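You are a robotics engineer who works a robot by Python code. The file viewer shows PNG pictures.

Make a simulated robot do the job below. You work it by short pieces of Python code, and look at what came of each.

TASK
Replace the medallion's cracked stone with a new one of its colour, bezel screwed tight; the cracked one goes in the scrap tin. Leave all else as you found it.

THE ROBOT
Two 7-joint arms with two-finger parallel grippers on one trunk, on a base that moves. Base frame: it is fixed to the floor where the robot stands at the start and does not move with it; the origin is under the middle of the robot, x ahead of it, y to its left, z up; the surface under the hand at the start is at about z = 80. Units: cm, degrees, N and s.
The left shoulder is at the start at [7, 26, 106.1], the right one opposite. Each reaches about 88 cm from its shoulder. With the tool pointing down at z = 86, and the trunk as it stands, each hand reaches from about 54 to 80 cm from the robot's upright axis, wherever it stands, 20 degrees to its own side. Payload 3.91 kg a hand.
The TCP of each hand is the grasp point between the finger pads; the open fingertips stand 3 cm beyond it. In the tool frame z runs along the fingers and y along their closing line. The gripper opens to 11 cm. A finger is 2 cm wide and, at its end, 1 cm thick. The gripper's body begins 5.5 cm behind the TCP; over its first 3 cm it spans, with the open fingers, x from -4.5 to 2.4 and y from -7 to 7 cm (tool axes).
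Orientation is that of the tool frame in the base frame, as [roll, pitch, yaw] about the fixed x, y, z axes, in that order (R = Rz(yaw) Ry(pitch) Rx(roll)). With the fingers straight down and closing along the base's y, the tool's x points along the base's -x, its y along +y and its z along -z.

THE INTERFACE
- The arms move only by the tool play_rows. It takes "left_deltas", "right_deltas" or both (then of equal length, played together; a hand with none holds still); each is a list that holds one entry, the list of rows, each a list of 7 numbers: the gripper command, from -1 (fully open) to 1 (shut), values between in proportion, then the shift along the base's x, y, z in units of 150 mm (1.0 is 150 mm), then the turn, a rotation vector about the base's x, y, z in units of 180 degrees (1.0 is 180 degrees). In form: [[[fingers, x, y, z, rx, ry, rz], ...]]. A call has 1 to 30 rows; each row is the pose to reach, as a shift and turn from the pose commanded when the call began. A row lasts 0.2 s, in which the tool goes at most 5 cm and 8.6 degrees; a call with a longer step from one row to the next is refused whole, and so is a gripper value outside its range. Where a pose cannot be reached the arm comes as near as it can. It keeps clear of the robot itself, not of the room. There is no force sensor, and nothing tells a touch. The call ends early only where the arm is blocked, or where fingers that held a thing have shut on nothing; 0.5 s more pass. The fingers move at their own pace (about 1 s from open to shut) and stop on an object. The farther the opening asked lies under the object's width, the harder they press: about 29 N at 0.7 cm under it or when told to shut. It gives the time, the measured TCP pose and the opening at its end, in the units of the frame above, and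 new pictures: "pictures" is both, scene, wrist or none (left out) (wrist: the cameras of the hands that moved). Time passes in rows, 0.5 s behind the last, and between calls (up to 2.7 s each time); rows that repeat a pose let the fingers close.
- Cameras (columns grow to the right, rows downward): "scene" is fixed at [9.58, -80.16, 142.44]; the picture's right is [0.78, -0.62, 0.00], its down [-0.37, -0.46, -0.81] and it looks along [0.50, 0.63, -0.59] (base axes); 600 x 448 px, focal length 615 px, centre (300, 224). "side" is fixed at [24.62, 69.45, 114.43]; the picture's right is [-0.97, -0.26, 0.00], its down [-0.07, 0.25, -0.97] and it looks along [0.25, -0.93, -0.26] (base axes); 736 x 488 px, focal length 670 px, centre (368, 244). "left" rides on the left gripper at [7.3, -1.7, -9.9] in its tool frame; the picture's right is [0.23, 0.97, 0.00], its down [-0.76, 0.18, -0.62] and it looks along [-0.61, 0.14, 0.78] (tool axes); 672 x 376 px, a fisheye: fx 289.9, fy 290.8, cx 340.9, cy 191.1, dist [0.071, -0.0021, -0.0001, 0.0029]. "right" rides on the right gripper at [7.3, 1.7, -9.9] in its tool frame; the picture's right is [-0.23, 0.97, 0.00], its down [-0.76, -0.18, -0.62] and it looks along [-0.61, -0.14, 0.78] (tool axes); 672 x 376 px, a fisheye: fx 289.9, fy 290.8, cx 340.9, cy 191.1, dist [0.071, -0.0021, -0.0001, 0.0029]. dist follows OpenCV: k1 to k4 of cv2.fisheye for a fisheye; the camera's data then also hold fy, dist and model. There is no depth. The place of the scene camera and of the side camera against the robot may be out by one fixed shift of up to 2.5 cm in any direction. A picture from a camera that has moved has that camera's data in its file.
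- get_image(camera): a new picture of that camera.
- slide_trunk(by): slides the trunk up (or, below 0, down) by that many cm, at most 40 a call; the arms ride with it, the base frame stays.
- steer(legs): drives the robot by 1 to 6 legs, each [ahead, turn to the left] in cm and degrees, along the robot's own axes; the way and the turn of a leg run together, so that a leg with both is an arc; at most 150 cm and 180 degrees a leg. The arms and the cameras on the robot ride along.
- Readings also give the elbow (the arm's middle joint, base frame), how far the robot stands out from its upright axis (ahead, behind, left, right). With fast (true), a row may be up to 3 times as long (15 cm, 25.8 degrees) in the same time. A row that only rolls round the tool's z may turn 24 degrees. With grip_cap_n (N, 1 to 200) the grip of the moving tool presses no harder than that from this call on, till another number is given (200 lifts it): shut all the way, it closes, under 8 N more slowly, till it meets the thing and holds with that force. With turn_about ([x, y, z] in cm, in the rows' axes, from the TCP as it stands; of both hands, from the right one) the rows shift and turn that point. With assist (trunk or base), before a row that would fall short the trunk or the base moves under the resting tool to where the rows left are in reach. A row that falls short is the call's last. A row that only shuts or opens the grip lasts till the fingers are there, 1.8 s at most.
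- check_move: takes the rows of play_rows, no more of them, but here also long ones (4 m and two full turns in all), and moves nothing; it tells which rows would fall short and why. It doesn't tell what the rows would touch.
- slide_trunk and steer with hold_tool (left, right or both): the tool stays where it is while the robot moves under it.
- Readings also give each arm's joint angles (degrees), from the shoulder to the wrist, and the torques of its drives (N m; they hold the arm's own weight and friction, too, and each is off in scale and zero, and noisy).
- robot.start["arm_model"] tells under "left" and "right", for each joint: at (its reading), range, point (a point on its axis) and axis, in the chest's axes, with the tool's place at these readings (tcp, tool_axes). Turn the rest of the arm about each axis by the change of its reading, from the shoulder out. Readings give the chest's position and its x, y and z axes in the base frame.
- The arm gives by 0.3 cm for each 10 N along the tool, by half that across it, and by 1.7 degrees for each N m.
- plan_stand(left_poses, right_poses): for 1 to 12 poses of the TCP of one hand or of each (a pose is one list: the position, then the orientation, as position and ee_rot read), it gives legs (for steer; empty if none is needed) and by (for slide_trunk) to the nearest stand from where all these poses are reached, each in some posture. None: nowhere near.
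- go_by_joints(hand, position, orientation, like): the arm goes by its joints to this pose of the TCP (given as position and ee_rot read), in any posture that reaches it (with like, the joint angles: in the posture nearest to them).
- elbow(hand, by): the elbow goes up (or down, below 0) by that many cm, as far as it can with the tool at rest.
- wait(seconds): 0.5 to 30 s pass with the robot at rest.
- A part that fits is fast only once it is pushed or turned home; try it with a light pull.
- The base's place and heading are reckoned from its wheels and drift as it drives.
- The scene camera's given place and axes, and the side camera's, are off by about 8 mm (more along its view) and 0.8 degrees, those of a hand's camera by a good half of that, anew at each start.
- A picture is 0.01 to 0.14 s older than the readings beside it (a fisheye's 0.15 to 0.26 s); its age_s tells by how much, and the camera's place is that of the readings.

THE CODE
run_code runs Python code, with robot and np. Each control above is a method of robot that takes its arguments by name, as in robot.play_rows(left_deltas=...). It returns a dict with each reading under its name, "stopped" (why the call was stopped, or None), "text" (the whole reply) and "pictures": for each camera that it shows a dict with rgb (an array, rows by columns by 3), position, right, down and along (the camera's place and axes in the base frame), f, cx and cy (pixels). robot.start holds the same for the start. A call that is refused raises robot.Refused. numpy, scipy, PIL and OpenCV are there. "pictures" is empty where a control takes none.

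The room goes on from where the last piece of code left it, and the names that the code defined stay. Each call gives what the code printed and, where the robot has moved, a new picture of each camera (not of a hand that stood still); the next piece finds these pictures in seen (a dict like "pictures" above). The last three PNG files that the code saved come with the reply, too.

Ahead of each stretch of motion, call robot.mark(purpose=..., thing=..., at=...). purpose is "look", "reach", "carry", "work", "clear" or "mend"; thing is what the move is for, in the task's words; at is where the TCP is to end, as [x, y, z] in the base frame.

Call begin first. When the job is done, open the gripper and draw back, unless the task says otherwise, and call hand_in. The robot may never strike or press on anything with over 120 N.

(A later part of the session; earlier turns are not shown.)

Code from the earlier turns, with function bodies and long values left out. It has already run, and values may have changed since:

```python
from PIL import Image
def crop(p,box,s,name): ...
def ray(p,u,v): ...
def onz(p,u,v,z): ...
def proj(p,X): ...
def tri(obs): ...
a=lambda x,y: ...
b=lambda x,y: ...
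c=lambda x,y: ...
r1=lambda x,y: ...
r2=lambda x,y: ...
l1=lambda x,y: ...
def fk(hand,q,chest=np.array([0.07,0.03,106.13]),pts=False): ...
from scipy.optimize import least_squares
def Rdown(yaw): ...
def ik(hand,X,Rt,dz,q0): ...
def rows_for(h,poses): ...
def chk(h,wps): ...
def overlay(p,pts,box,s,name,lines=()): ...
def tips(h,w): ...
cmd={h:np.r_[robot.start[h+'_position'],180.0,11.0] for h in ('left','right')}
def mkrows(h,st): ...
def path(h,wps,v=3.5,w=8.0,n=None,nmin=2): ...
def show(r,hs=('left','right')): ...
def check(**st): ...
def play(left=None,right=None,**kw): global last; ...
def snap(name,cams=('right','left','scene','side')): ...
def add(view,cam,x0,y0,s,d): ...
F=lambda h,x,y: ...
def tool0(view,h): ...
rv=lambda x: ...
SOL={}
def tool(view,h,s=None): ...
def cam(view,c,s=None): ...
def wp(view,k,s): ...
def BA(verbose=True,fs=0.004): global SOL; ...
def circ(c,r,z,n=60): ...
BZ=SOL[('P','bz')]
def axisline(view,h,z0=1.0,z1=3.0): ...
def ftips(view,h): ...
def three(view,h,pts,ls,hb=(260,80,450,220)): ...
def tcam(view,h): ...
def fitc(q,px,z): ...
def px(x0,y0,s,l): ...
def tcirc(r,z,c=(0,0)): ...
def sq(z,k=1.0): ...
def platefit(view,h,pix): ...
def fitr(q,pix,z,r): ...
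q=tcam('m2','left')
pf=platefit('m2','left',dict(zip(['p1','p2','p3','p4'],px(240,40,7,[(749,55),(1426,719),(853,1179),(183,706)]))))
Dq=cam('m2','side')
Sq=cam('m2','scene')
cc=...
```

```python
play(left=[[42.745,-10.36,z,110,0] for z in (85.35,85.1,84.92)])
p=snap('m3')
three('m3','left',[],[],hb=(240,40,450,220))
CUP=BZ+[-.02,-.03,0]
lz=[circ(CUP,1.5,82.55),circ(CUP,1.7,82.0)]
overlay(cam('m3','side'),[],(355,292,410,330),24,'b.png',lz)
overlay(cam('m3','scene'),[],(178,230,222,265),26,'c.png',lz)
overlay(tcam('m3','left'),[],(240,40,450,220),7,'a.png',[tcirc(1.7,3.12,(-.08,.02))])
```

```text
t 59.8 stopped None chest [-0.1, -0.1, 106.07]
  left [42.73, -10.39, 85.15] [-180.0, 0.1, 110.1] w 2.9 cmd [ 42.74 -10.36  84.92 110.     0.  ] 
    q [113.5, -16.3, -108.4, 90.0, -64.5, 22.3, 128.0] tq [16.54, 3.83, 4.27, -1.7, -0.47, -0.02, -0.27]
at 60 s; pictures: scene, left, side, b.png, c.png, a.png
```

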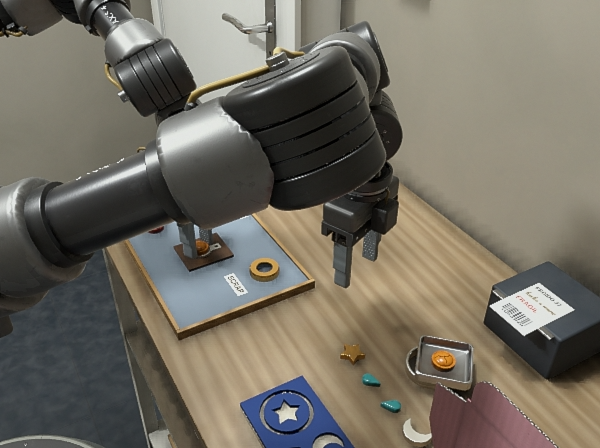

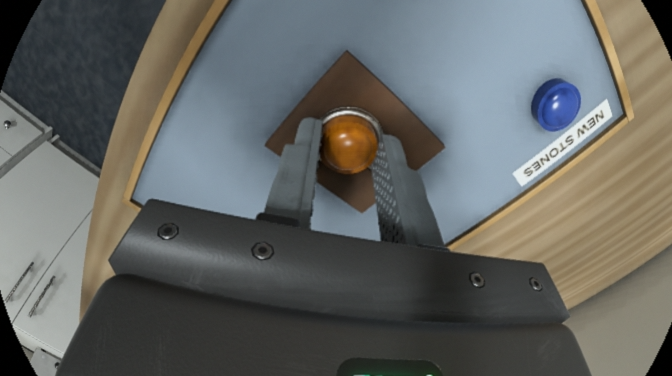

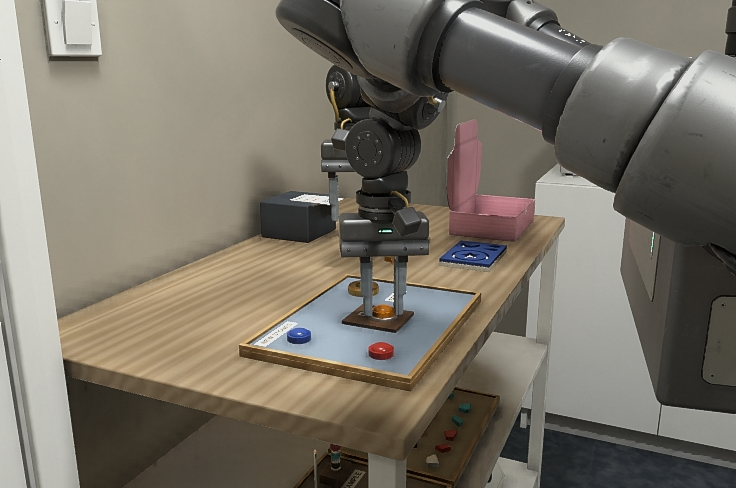

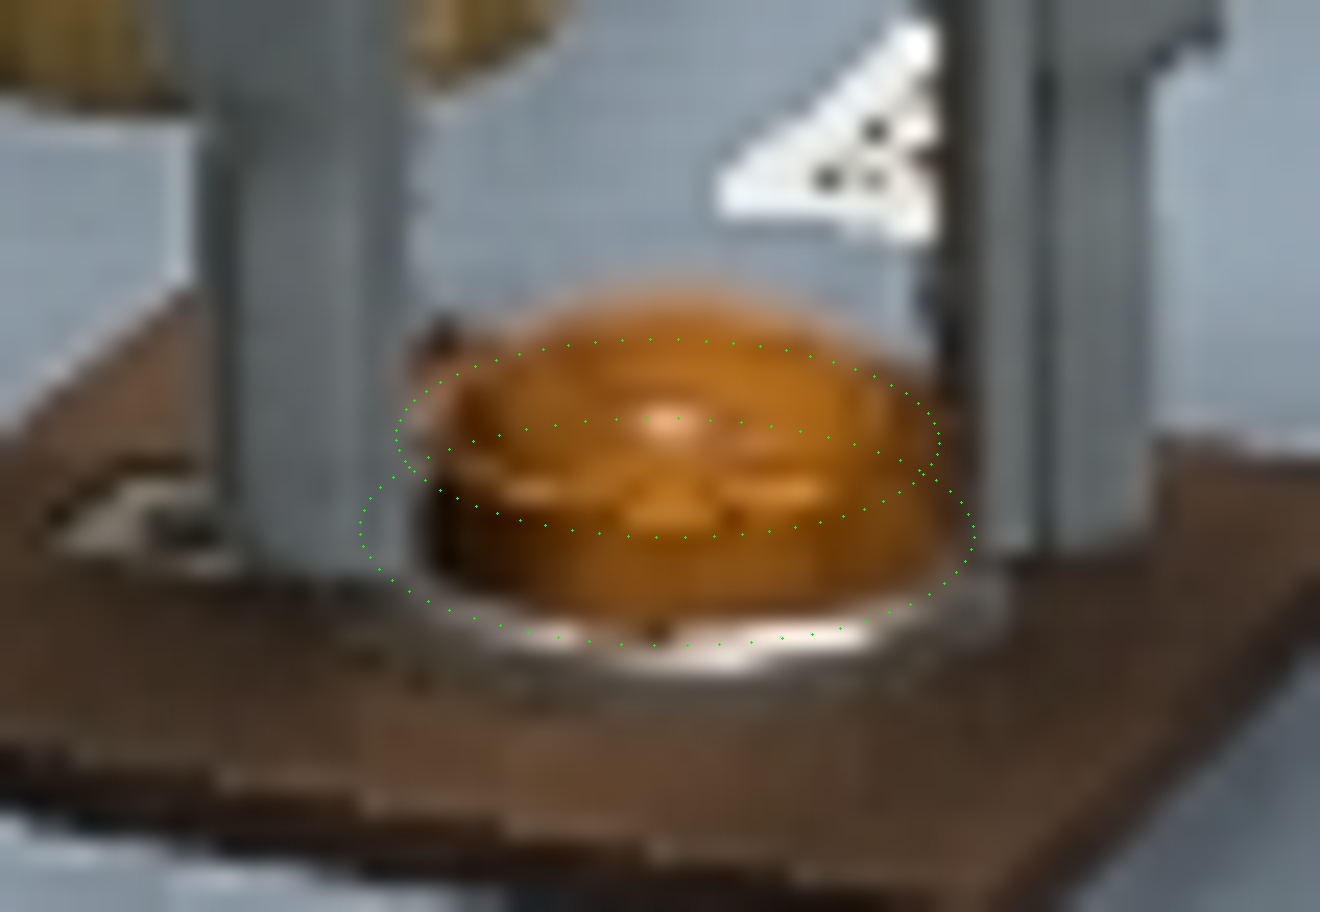

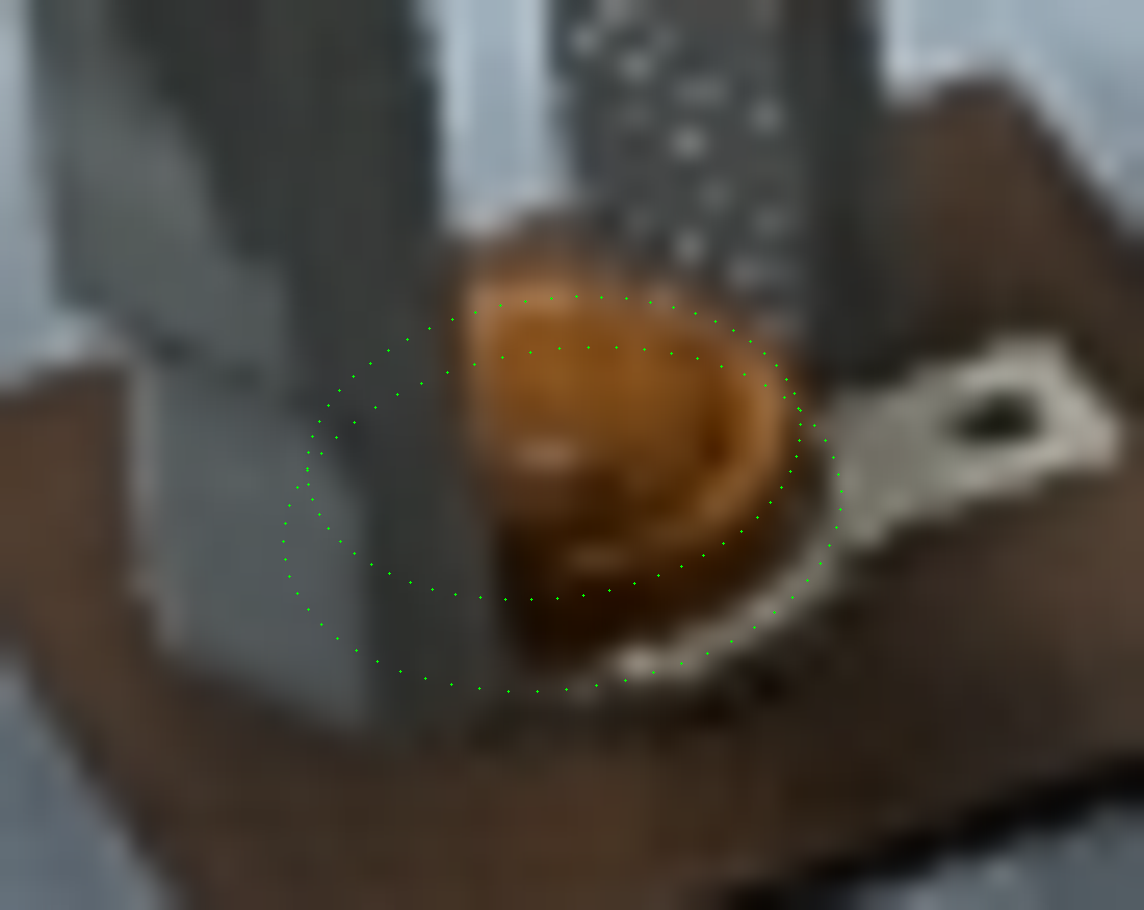

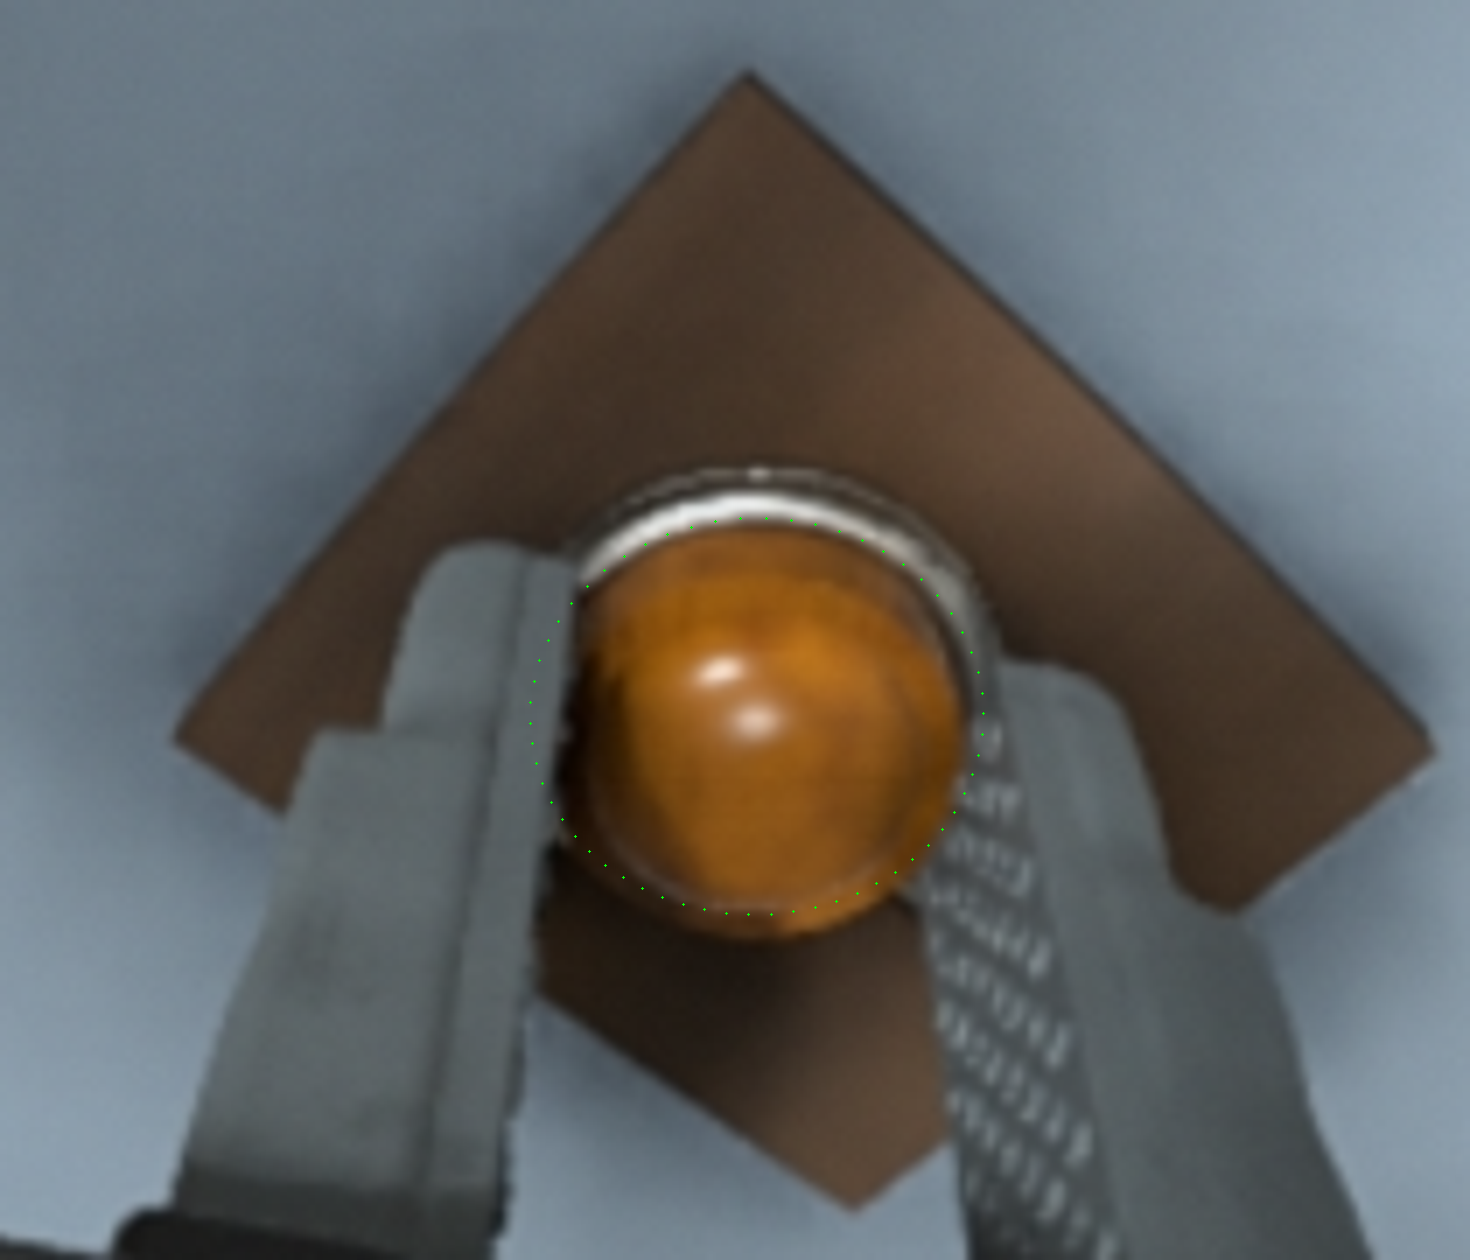

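```python
robot.mark(purpose='clear',thing='new amber stone',at=[52,18,94])
play(left=[[42.745,-10.36,85.0,110,4.6]])
p=snap('m4')
overlay(cam('m4','side'),[],(355,292,410,330),18,'b.png',lz)
overlay(cam('s1','side'),[],(355,292,410,330),18,'c.png',lz)
im=Image.new('RGB',(990,1368));im.paste(Image.open('b.png'),(0,0));im.paste(Image.open('c.png'),(0,684));im.save('b.png')
overlay(cam('m4','scene'),[],(178,230,222,265),26,'c.png',lz)
overlay(tcam('m4','left'),[],(240,40,450,220),7,'a.png',[])
```

```text
t 60.6 stopped None chest [-0.1, -0.09, 106.06]
  left [42.63, -10.36, 85.04] [180.0, 0.2, 110.2] w 4.58 cmd [ 42.74 -10.36  85.   110.     4.6 ] 
    q [113.4, -16.3, -108.4, 90.3, -64.5, 22.2, 128.1] tq [18.52, 3.28, 4.33, -3.89, -0.4, -0.13, -0.25]
at 61 s; pictures: scene, left, side, b.png, c.png, a.png
```

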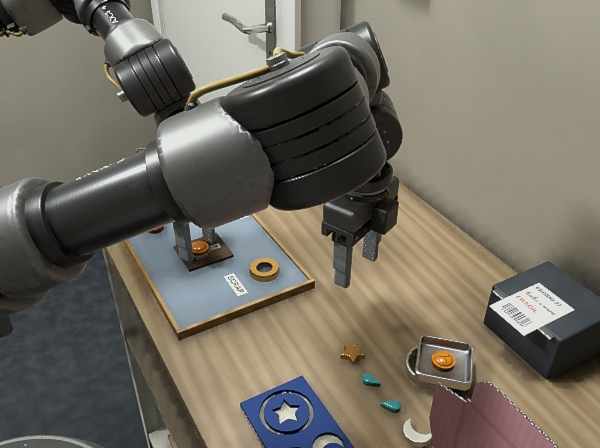

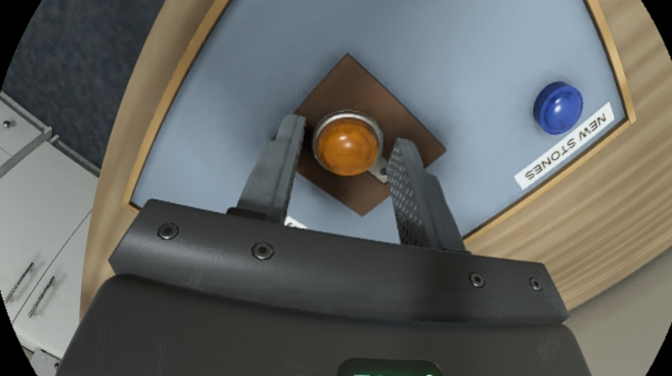

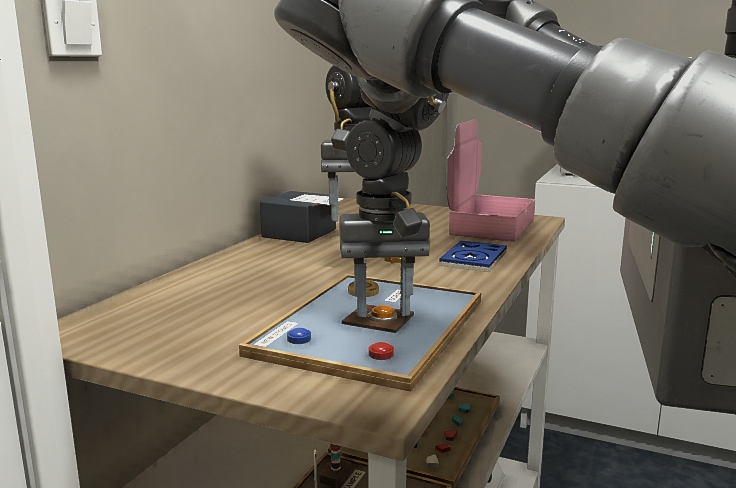

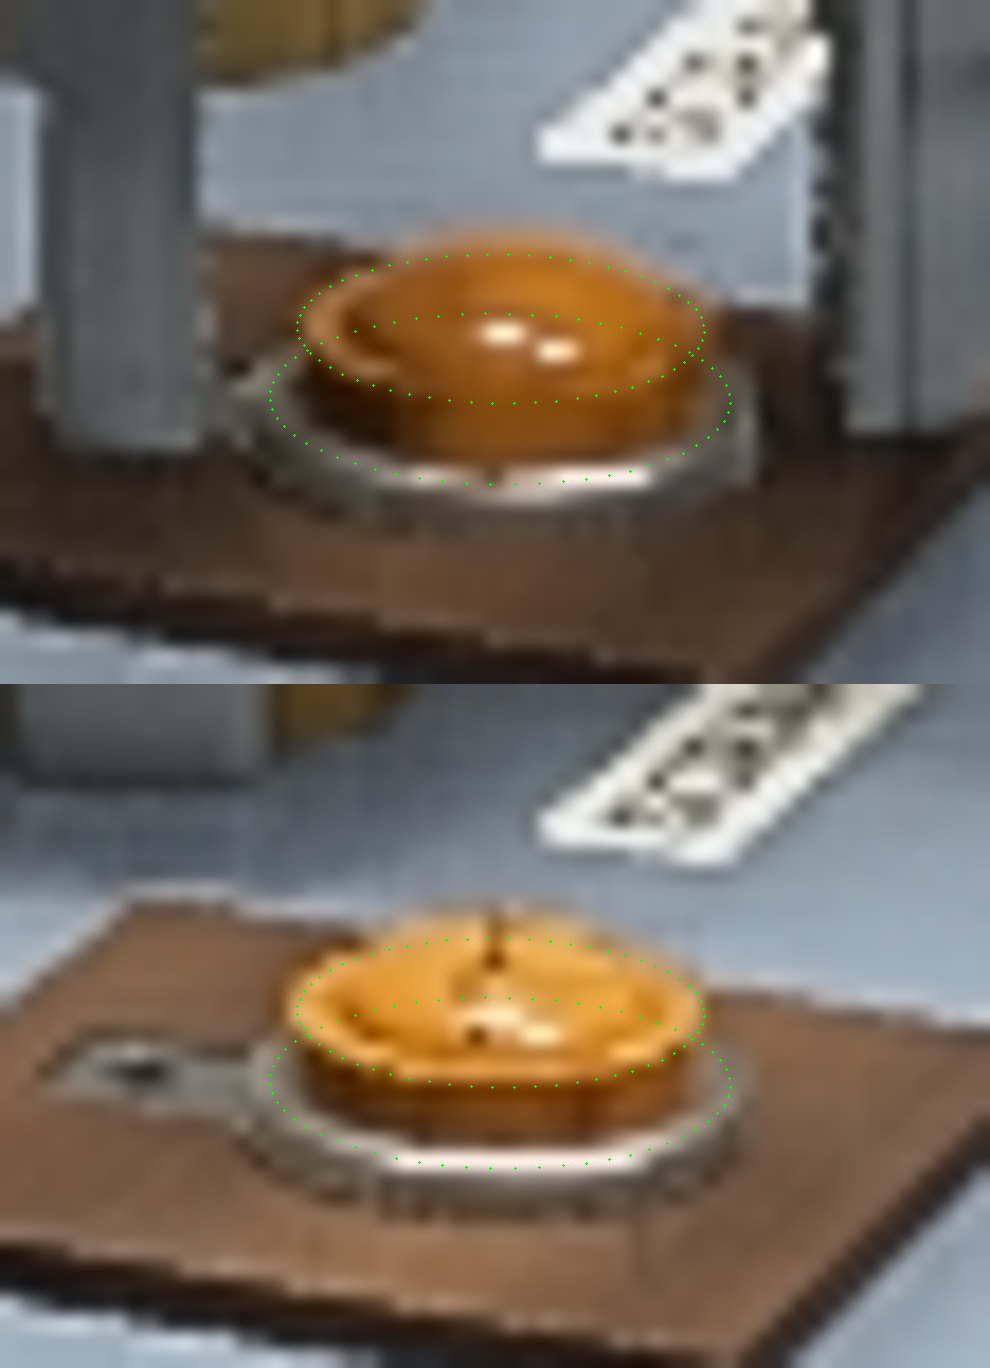

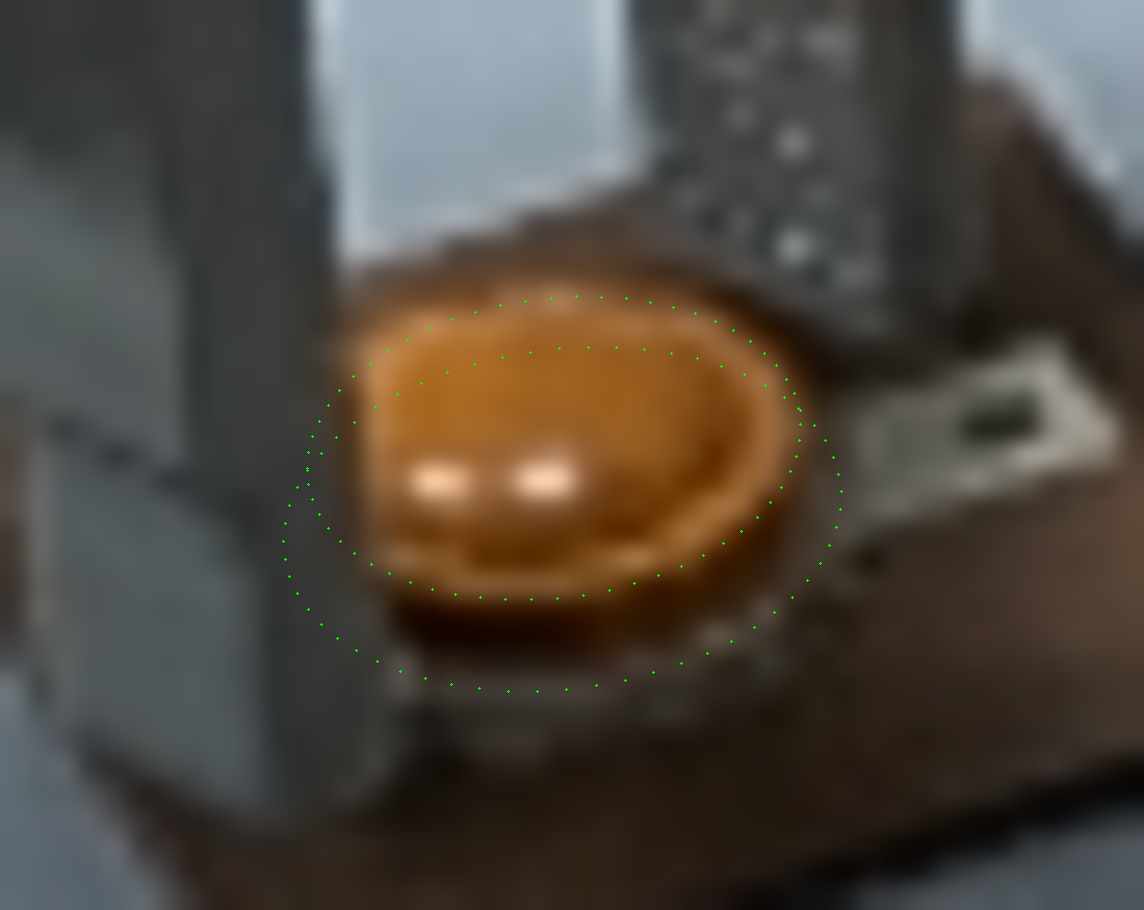

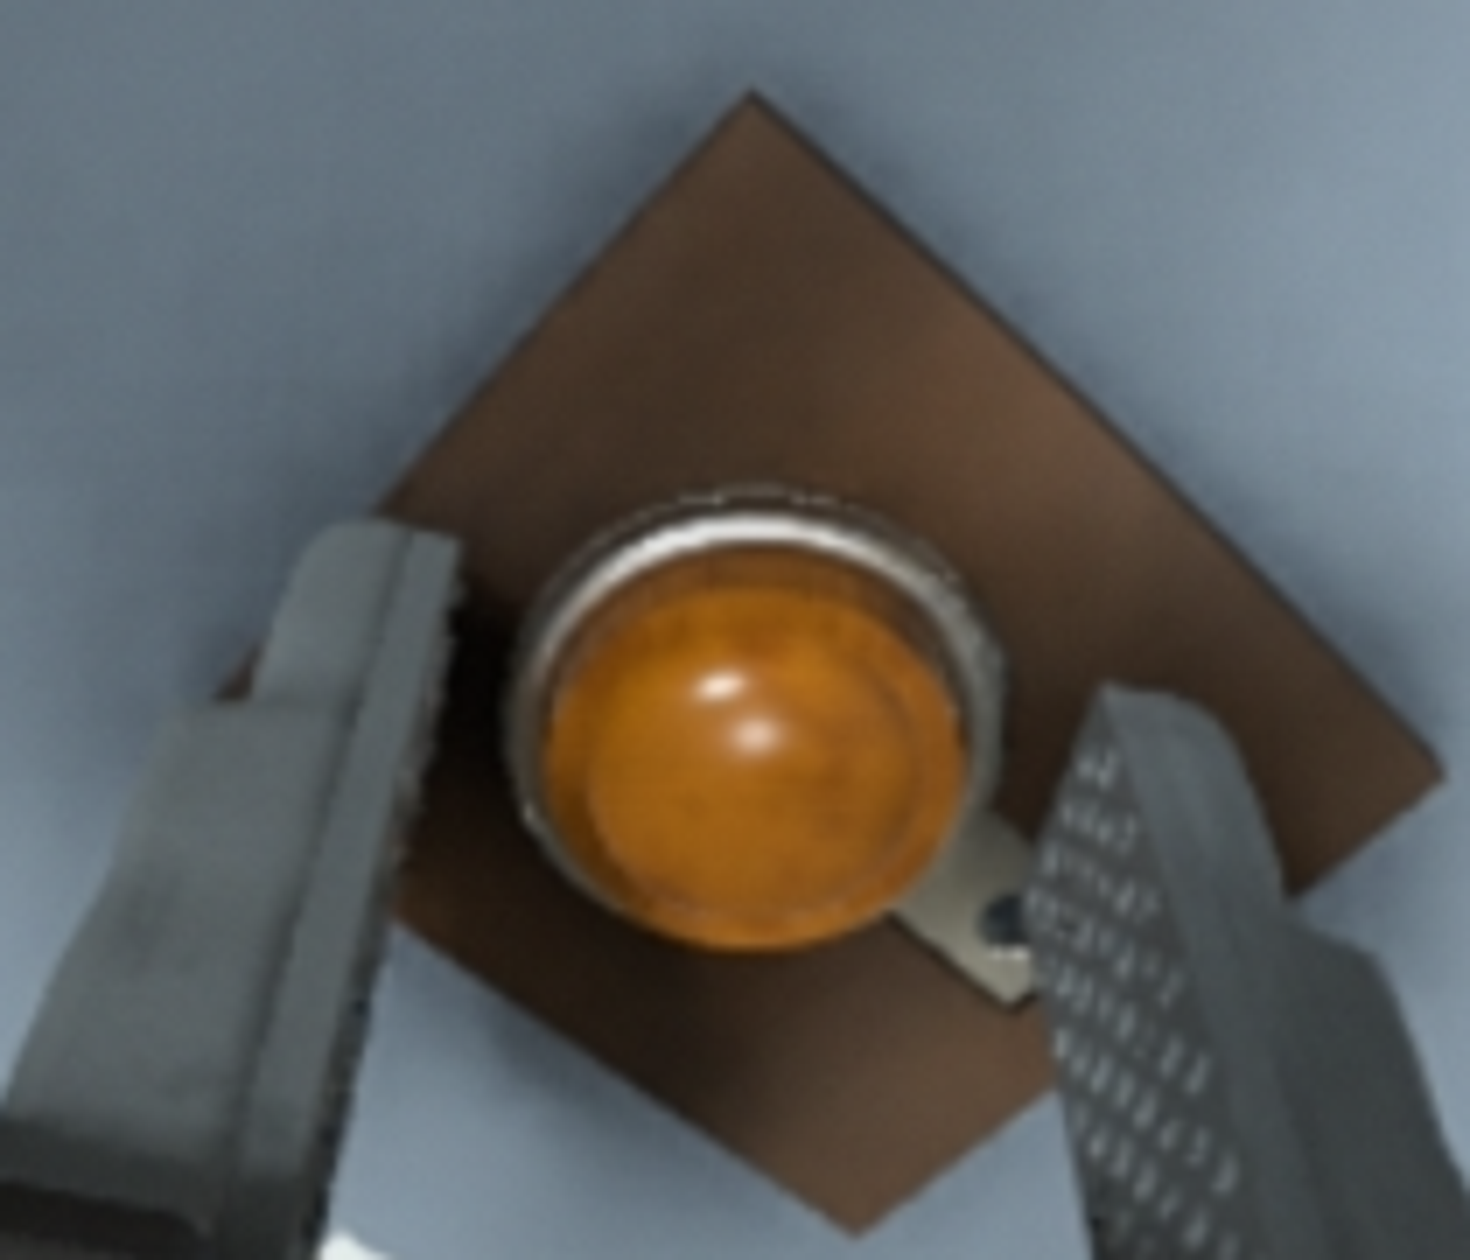

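```python
sl=path('left',[[42.8,-10.3,87.5,110,4.6],[46,0,92,125,11],[54,17,96,150,11]],v=4.0)
sl[:,4]=np.where(sl[:,2]>87.3,11,4.6)
check(left=sl)
robot.mark(purpose='clear',thing='new amber stone',at=[54,17,96])
play(left=sl)
robot.mark(purpose='reach',thing='bezel',at=[48.25,-20.5,84.33])
sr=path('right',[[48.9,-22.2,88.6,499,6.2],[48.25,-20.5,86.4,505,6.2]],v=3.5)
check(right=sr)
play(right=sr)
p=snap('b1')
BS=np.array([48.13,-20.55])
lb=[circ(BS,1.28,82.3),circ(BS,2.15,82.3)]
overlay(cam('b1','right'),[],(240,50,450,220),7,'a.png',lb)
overlay(cam('b1','side'),ftips('b1','right'),(320,255,425,340),12,'b.png',lb+lz)
overlay(cam('b1','scene'),ftips('b1','right'),(170,220,290,300),11,'c.png',lb+lz)
```

```text
every row is in reach
t 63.8 stopped None chest [-0.1, -0.04, 106.11]
  left [54.01, 16.94, 96.09] [-180.0, 0.0, 149.8] w 10.98 cmd [ 54.  17.  96. 150.  11.] 
    q [124.8, 18.6, -116.4, 95.4, -72.9, 31.2, 133.7] tq [20.45, -1.85, 4.77, -4.12, -0.54, -0.42, -0.26]
every row is in reach
t 66.1 stopped None chest [-0.05, -0.05, 106.15]
  right [48.22, -20.67, 86.36] [-179.9, 0.1, 144.8] w 6.02 cmd [ 48.25 -20.5   86.4  505.     6.2 ] 
    q [117.6, 27.3, -118.5, 114.6, -66.4, 16.1, -150.3] tq [16.23, -2.95, 6.6, -3.42, 0.34, 0.24, 0.2]
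at 66 s; pictures: scene, right, left, side, a.png, b.png, c.png
```

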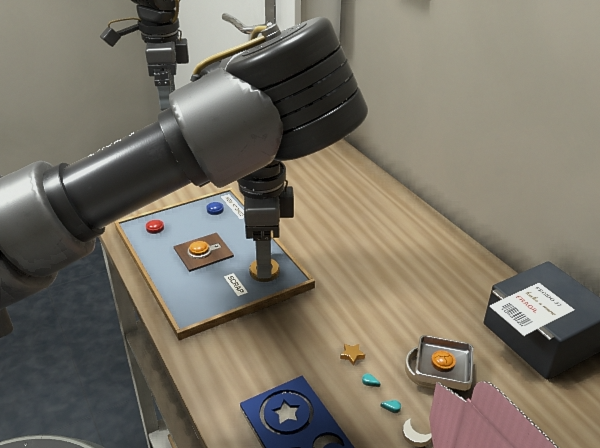

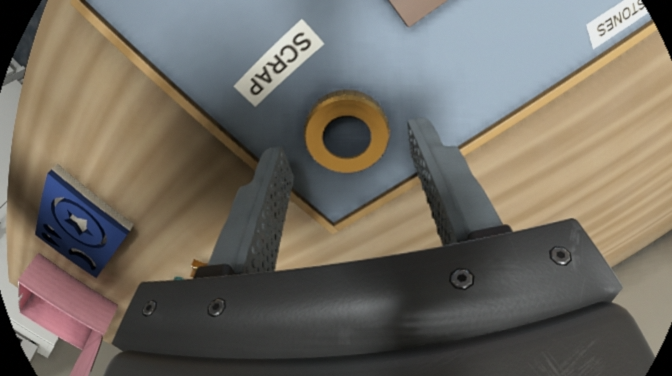

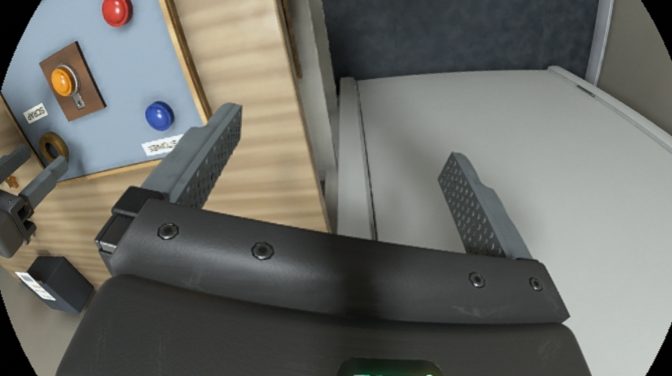

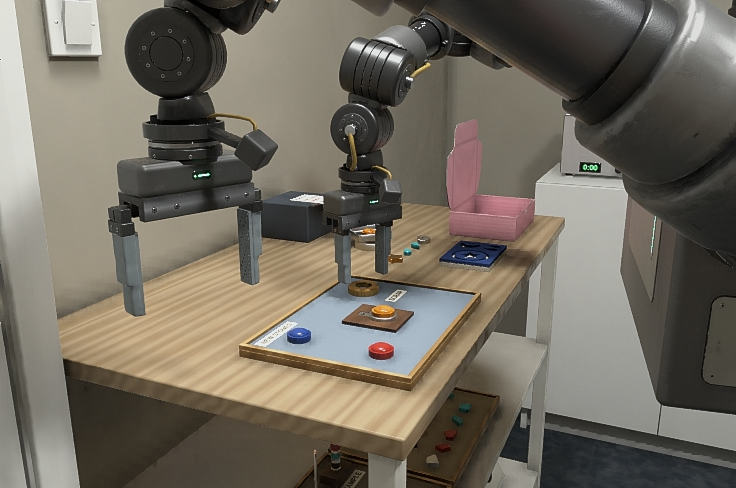

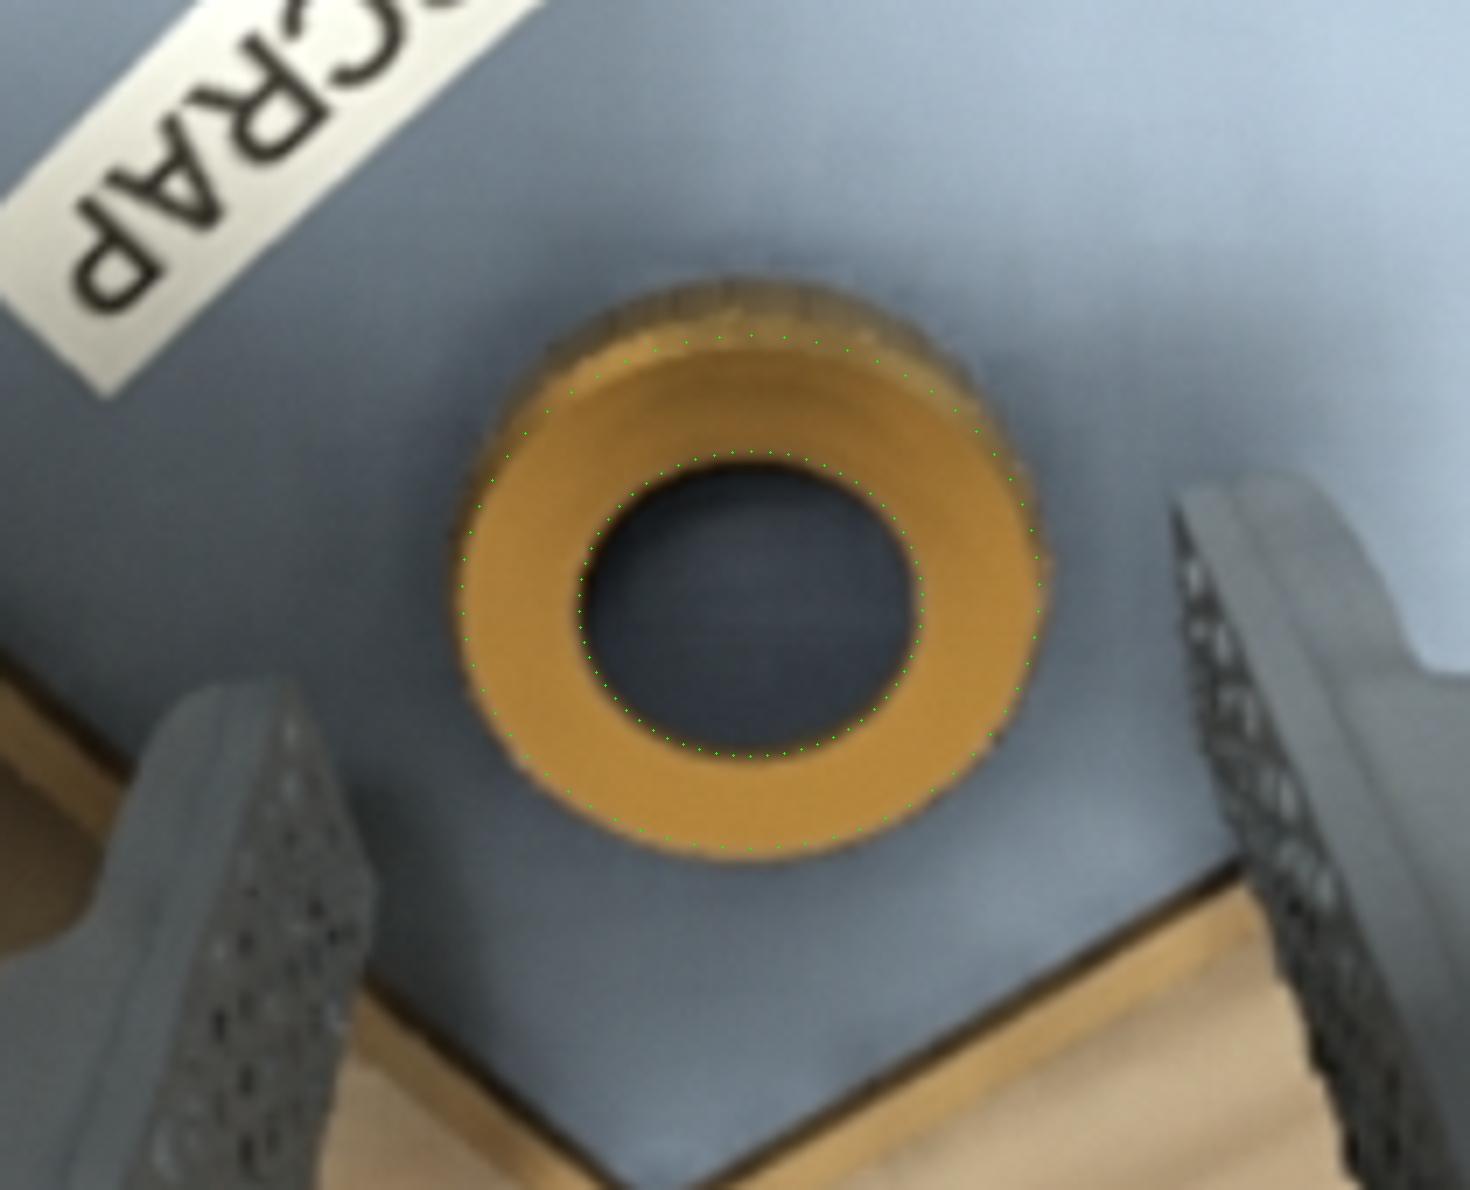

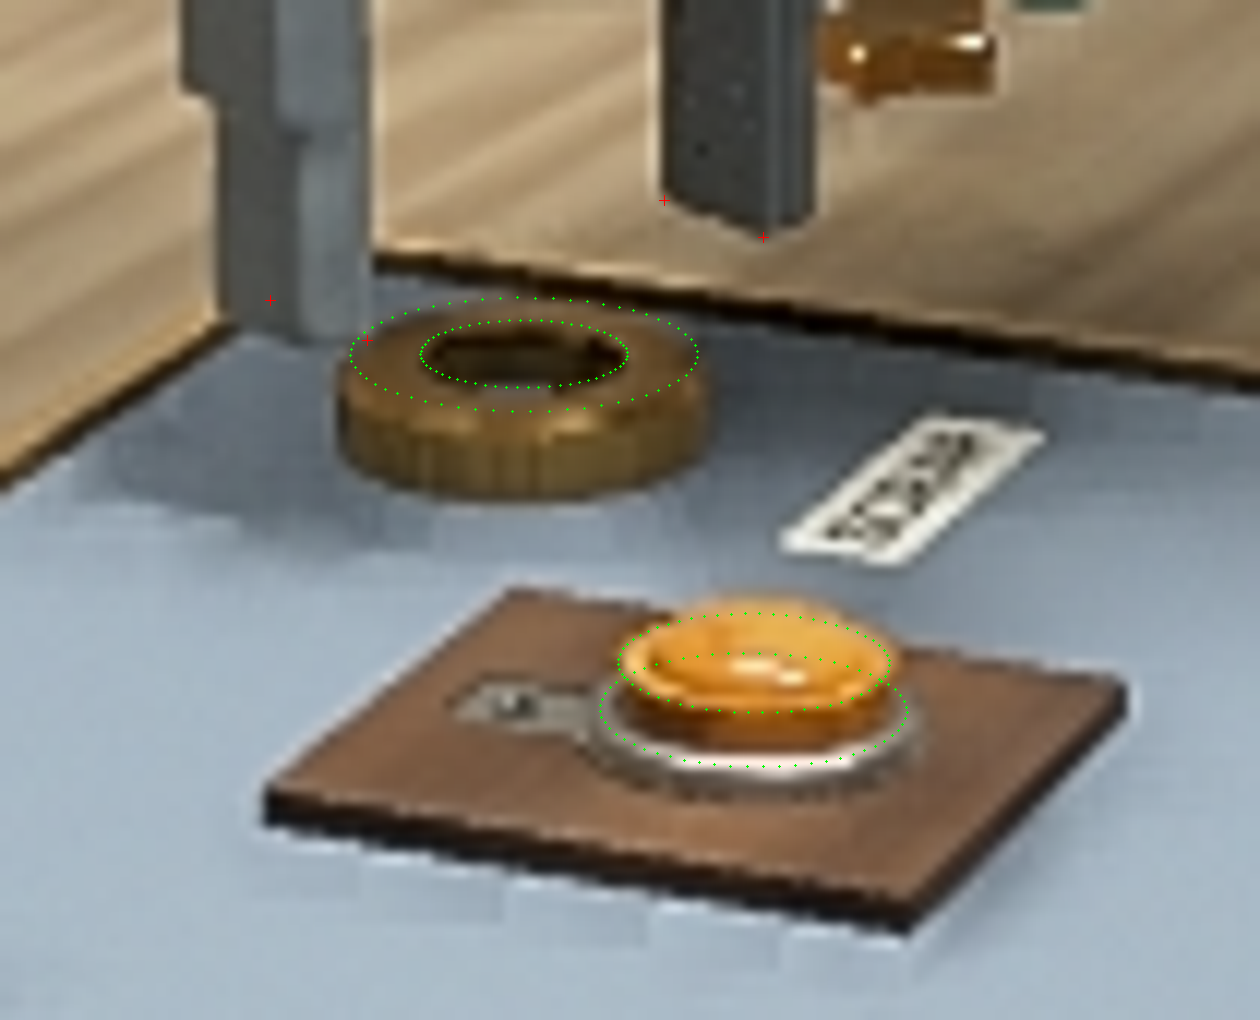

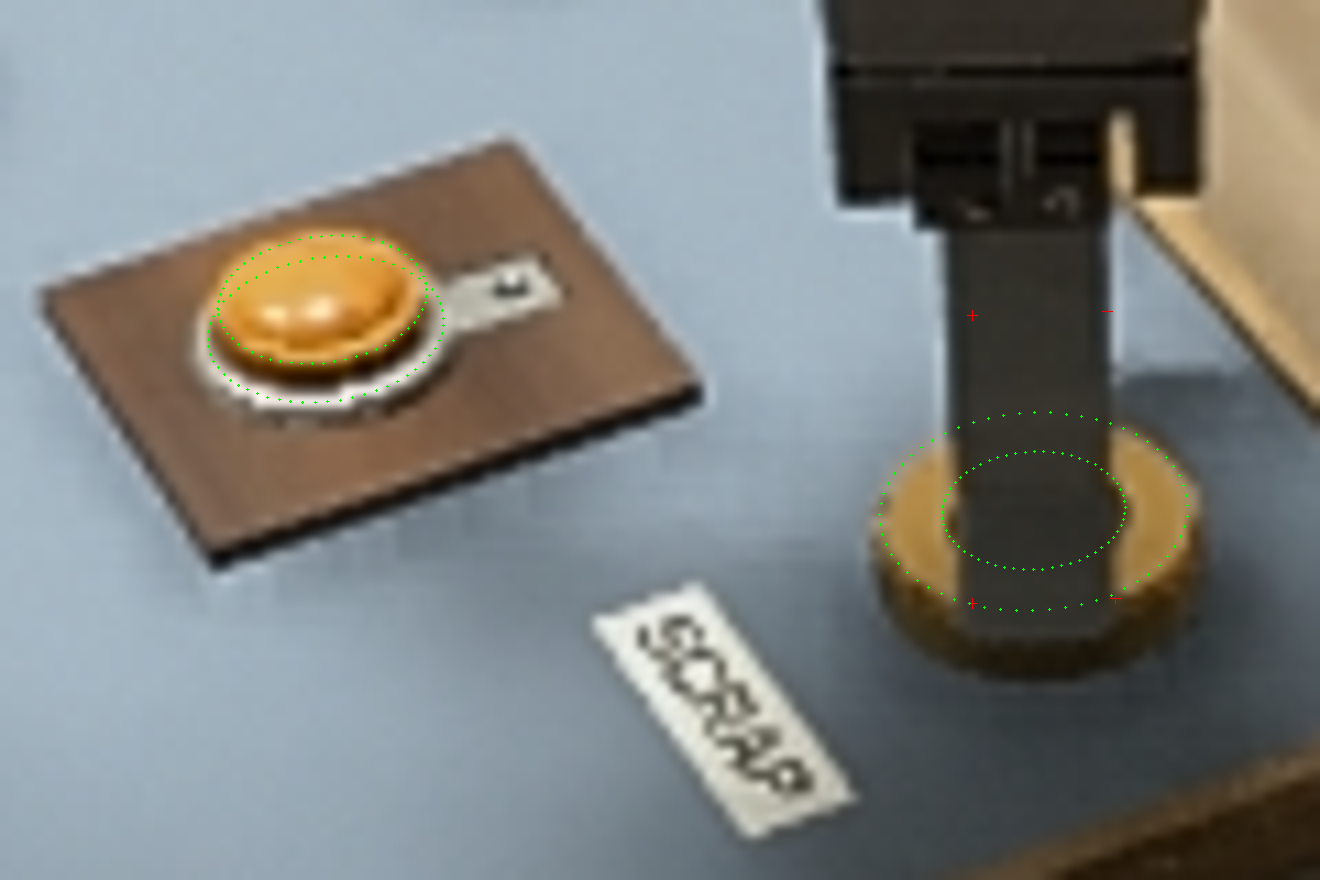

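```python
q=tcam('b1','right')
cc,e=fitr(q,px(240,50,7,[(577,612),(750,459),(921,610),(748,766)]),4.1,1.28);print(cc,e)
dxy=(tool('b1','right')[1]@np.r_[cc,0])[:2];print(dxy)
x,y=cmd['right'][:2]+dxy
play(right=[[x,y,z,505,6.2] for z in (85.9,85.1,84.55,84.36)]+[[x,y,84.36,505,0]],grip_cap_n=200)
p=snap('b2')
overlay(tcam('b2','right'),[[0,0,2.05]],(260,80,450,220),7,'a.png',[tcirc(1.28,2.05),tcirc(2.15,2.05)])
overlay(cam('b2','side'),ftips('b2','right'),(320,255,425,340),12,'b.png',lb+lz)
```

```text
[0.063 0.018] [0.01 0.02 0.01 0.02]
[-0.04110424  0.05102373]
t 68.3 stopped None chest [-0.05, -0.05, 106.1]
  right [48.28, -20.49, 84.34] [-179.7, 0.0, 145.1] w 4.45 cmd [ 48.21 -20.45  84.36 505.     0.  ] 
    q [116.0, 26.6, -120.3, 114.5, -64.4, 13.8, -150.3] tq [16.95, -2.88, 6.62, -3.04, 0.22, 0.23, 0.25]
at 68 s; pictures: scene, right, side, a.png, b.png
```

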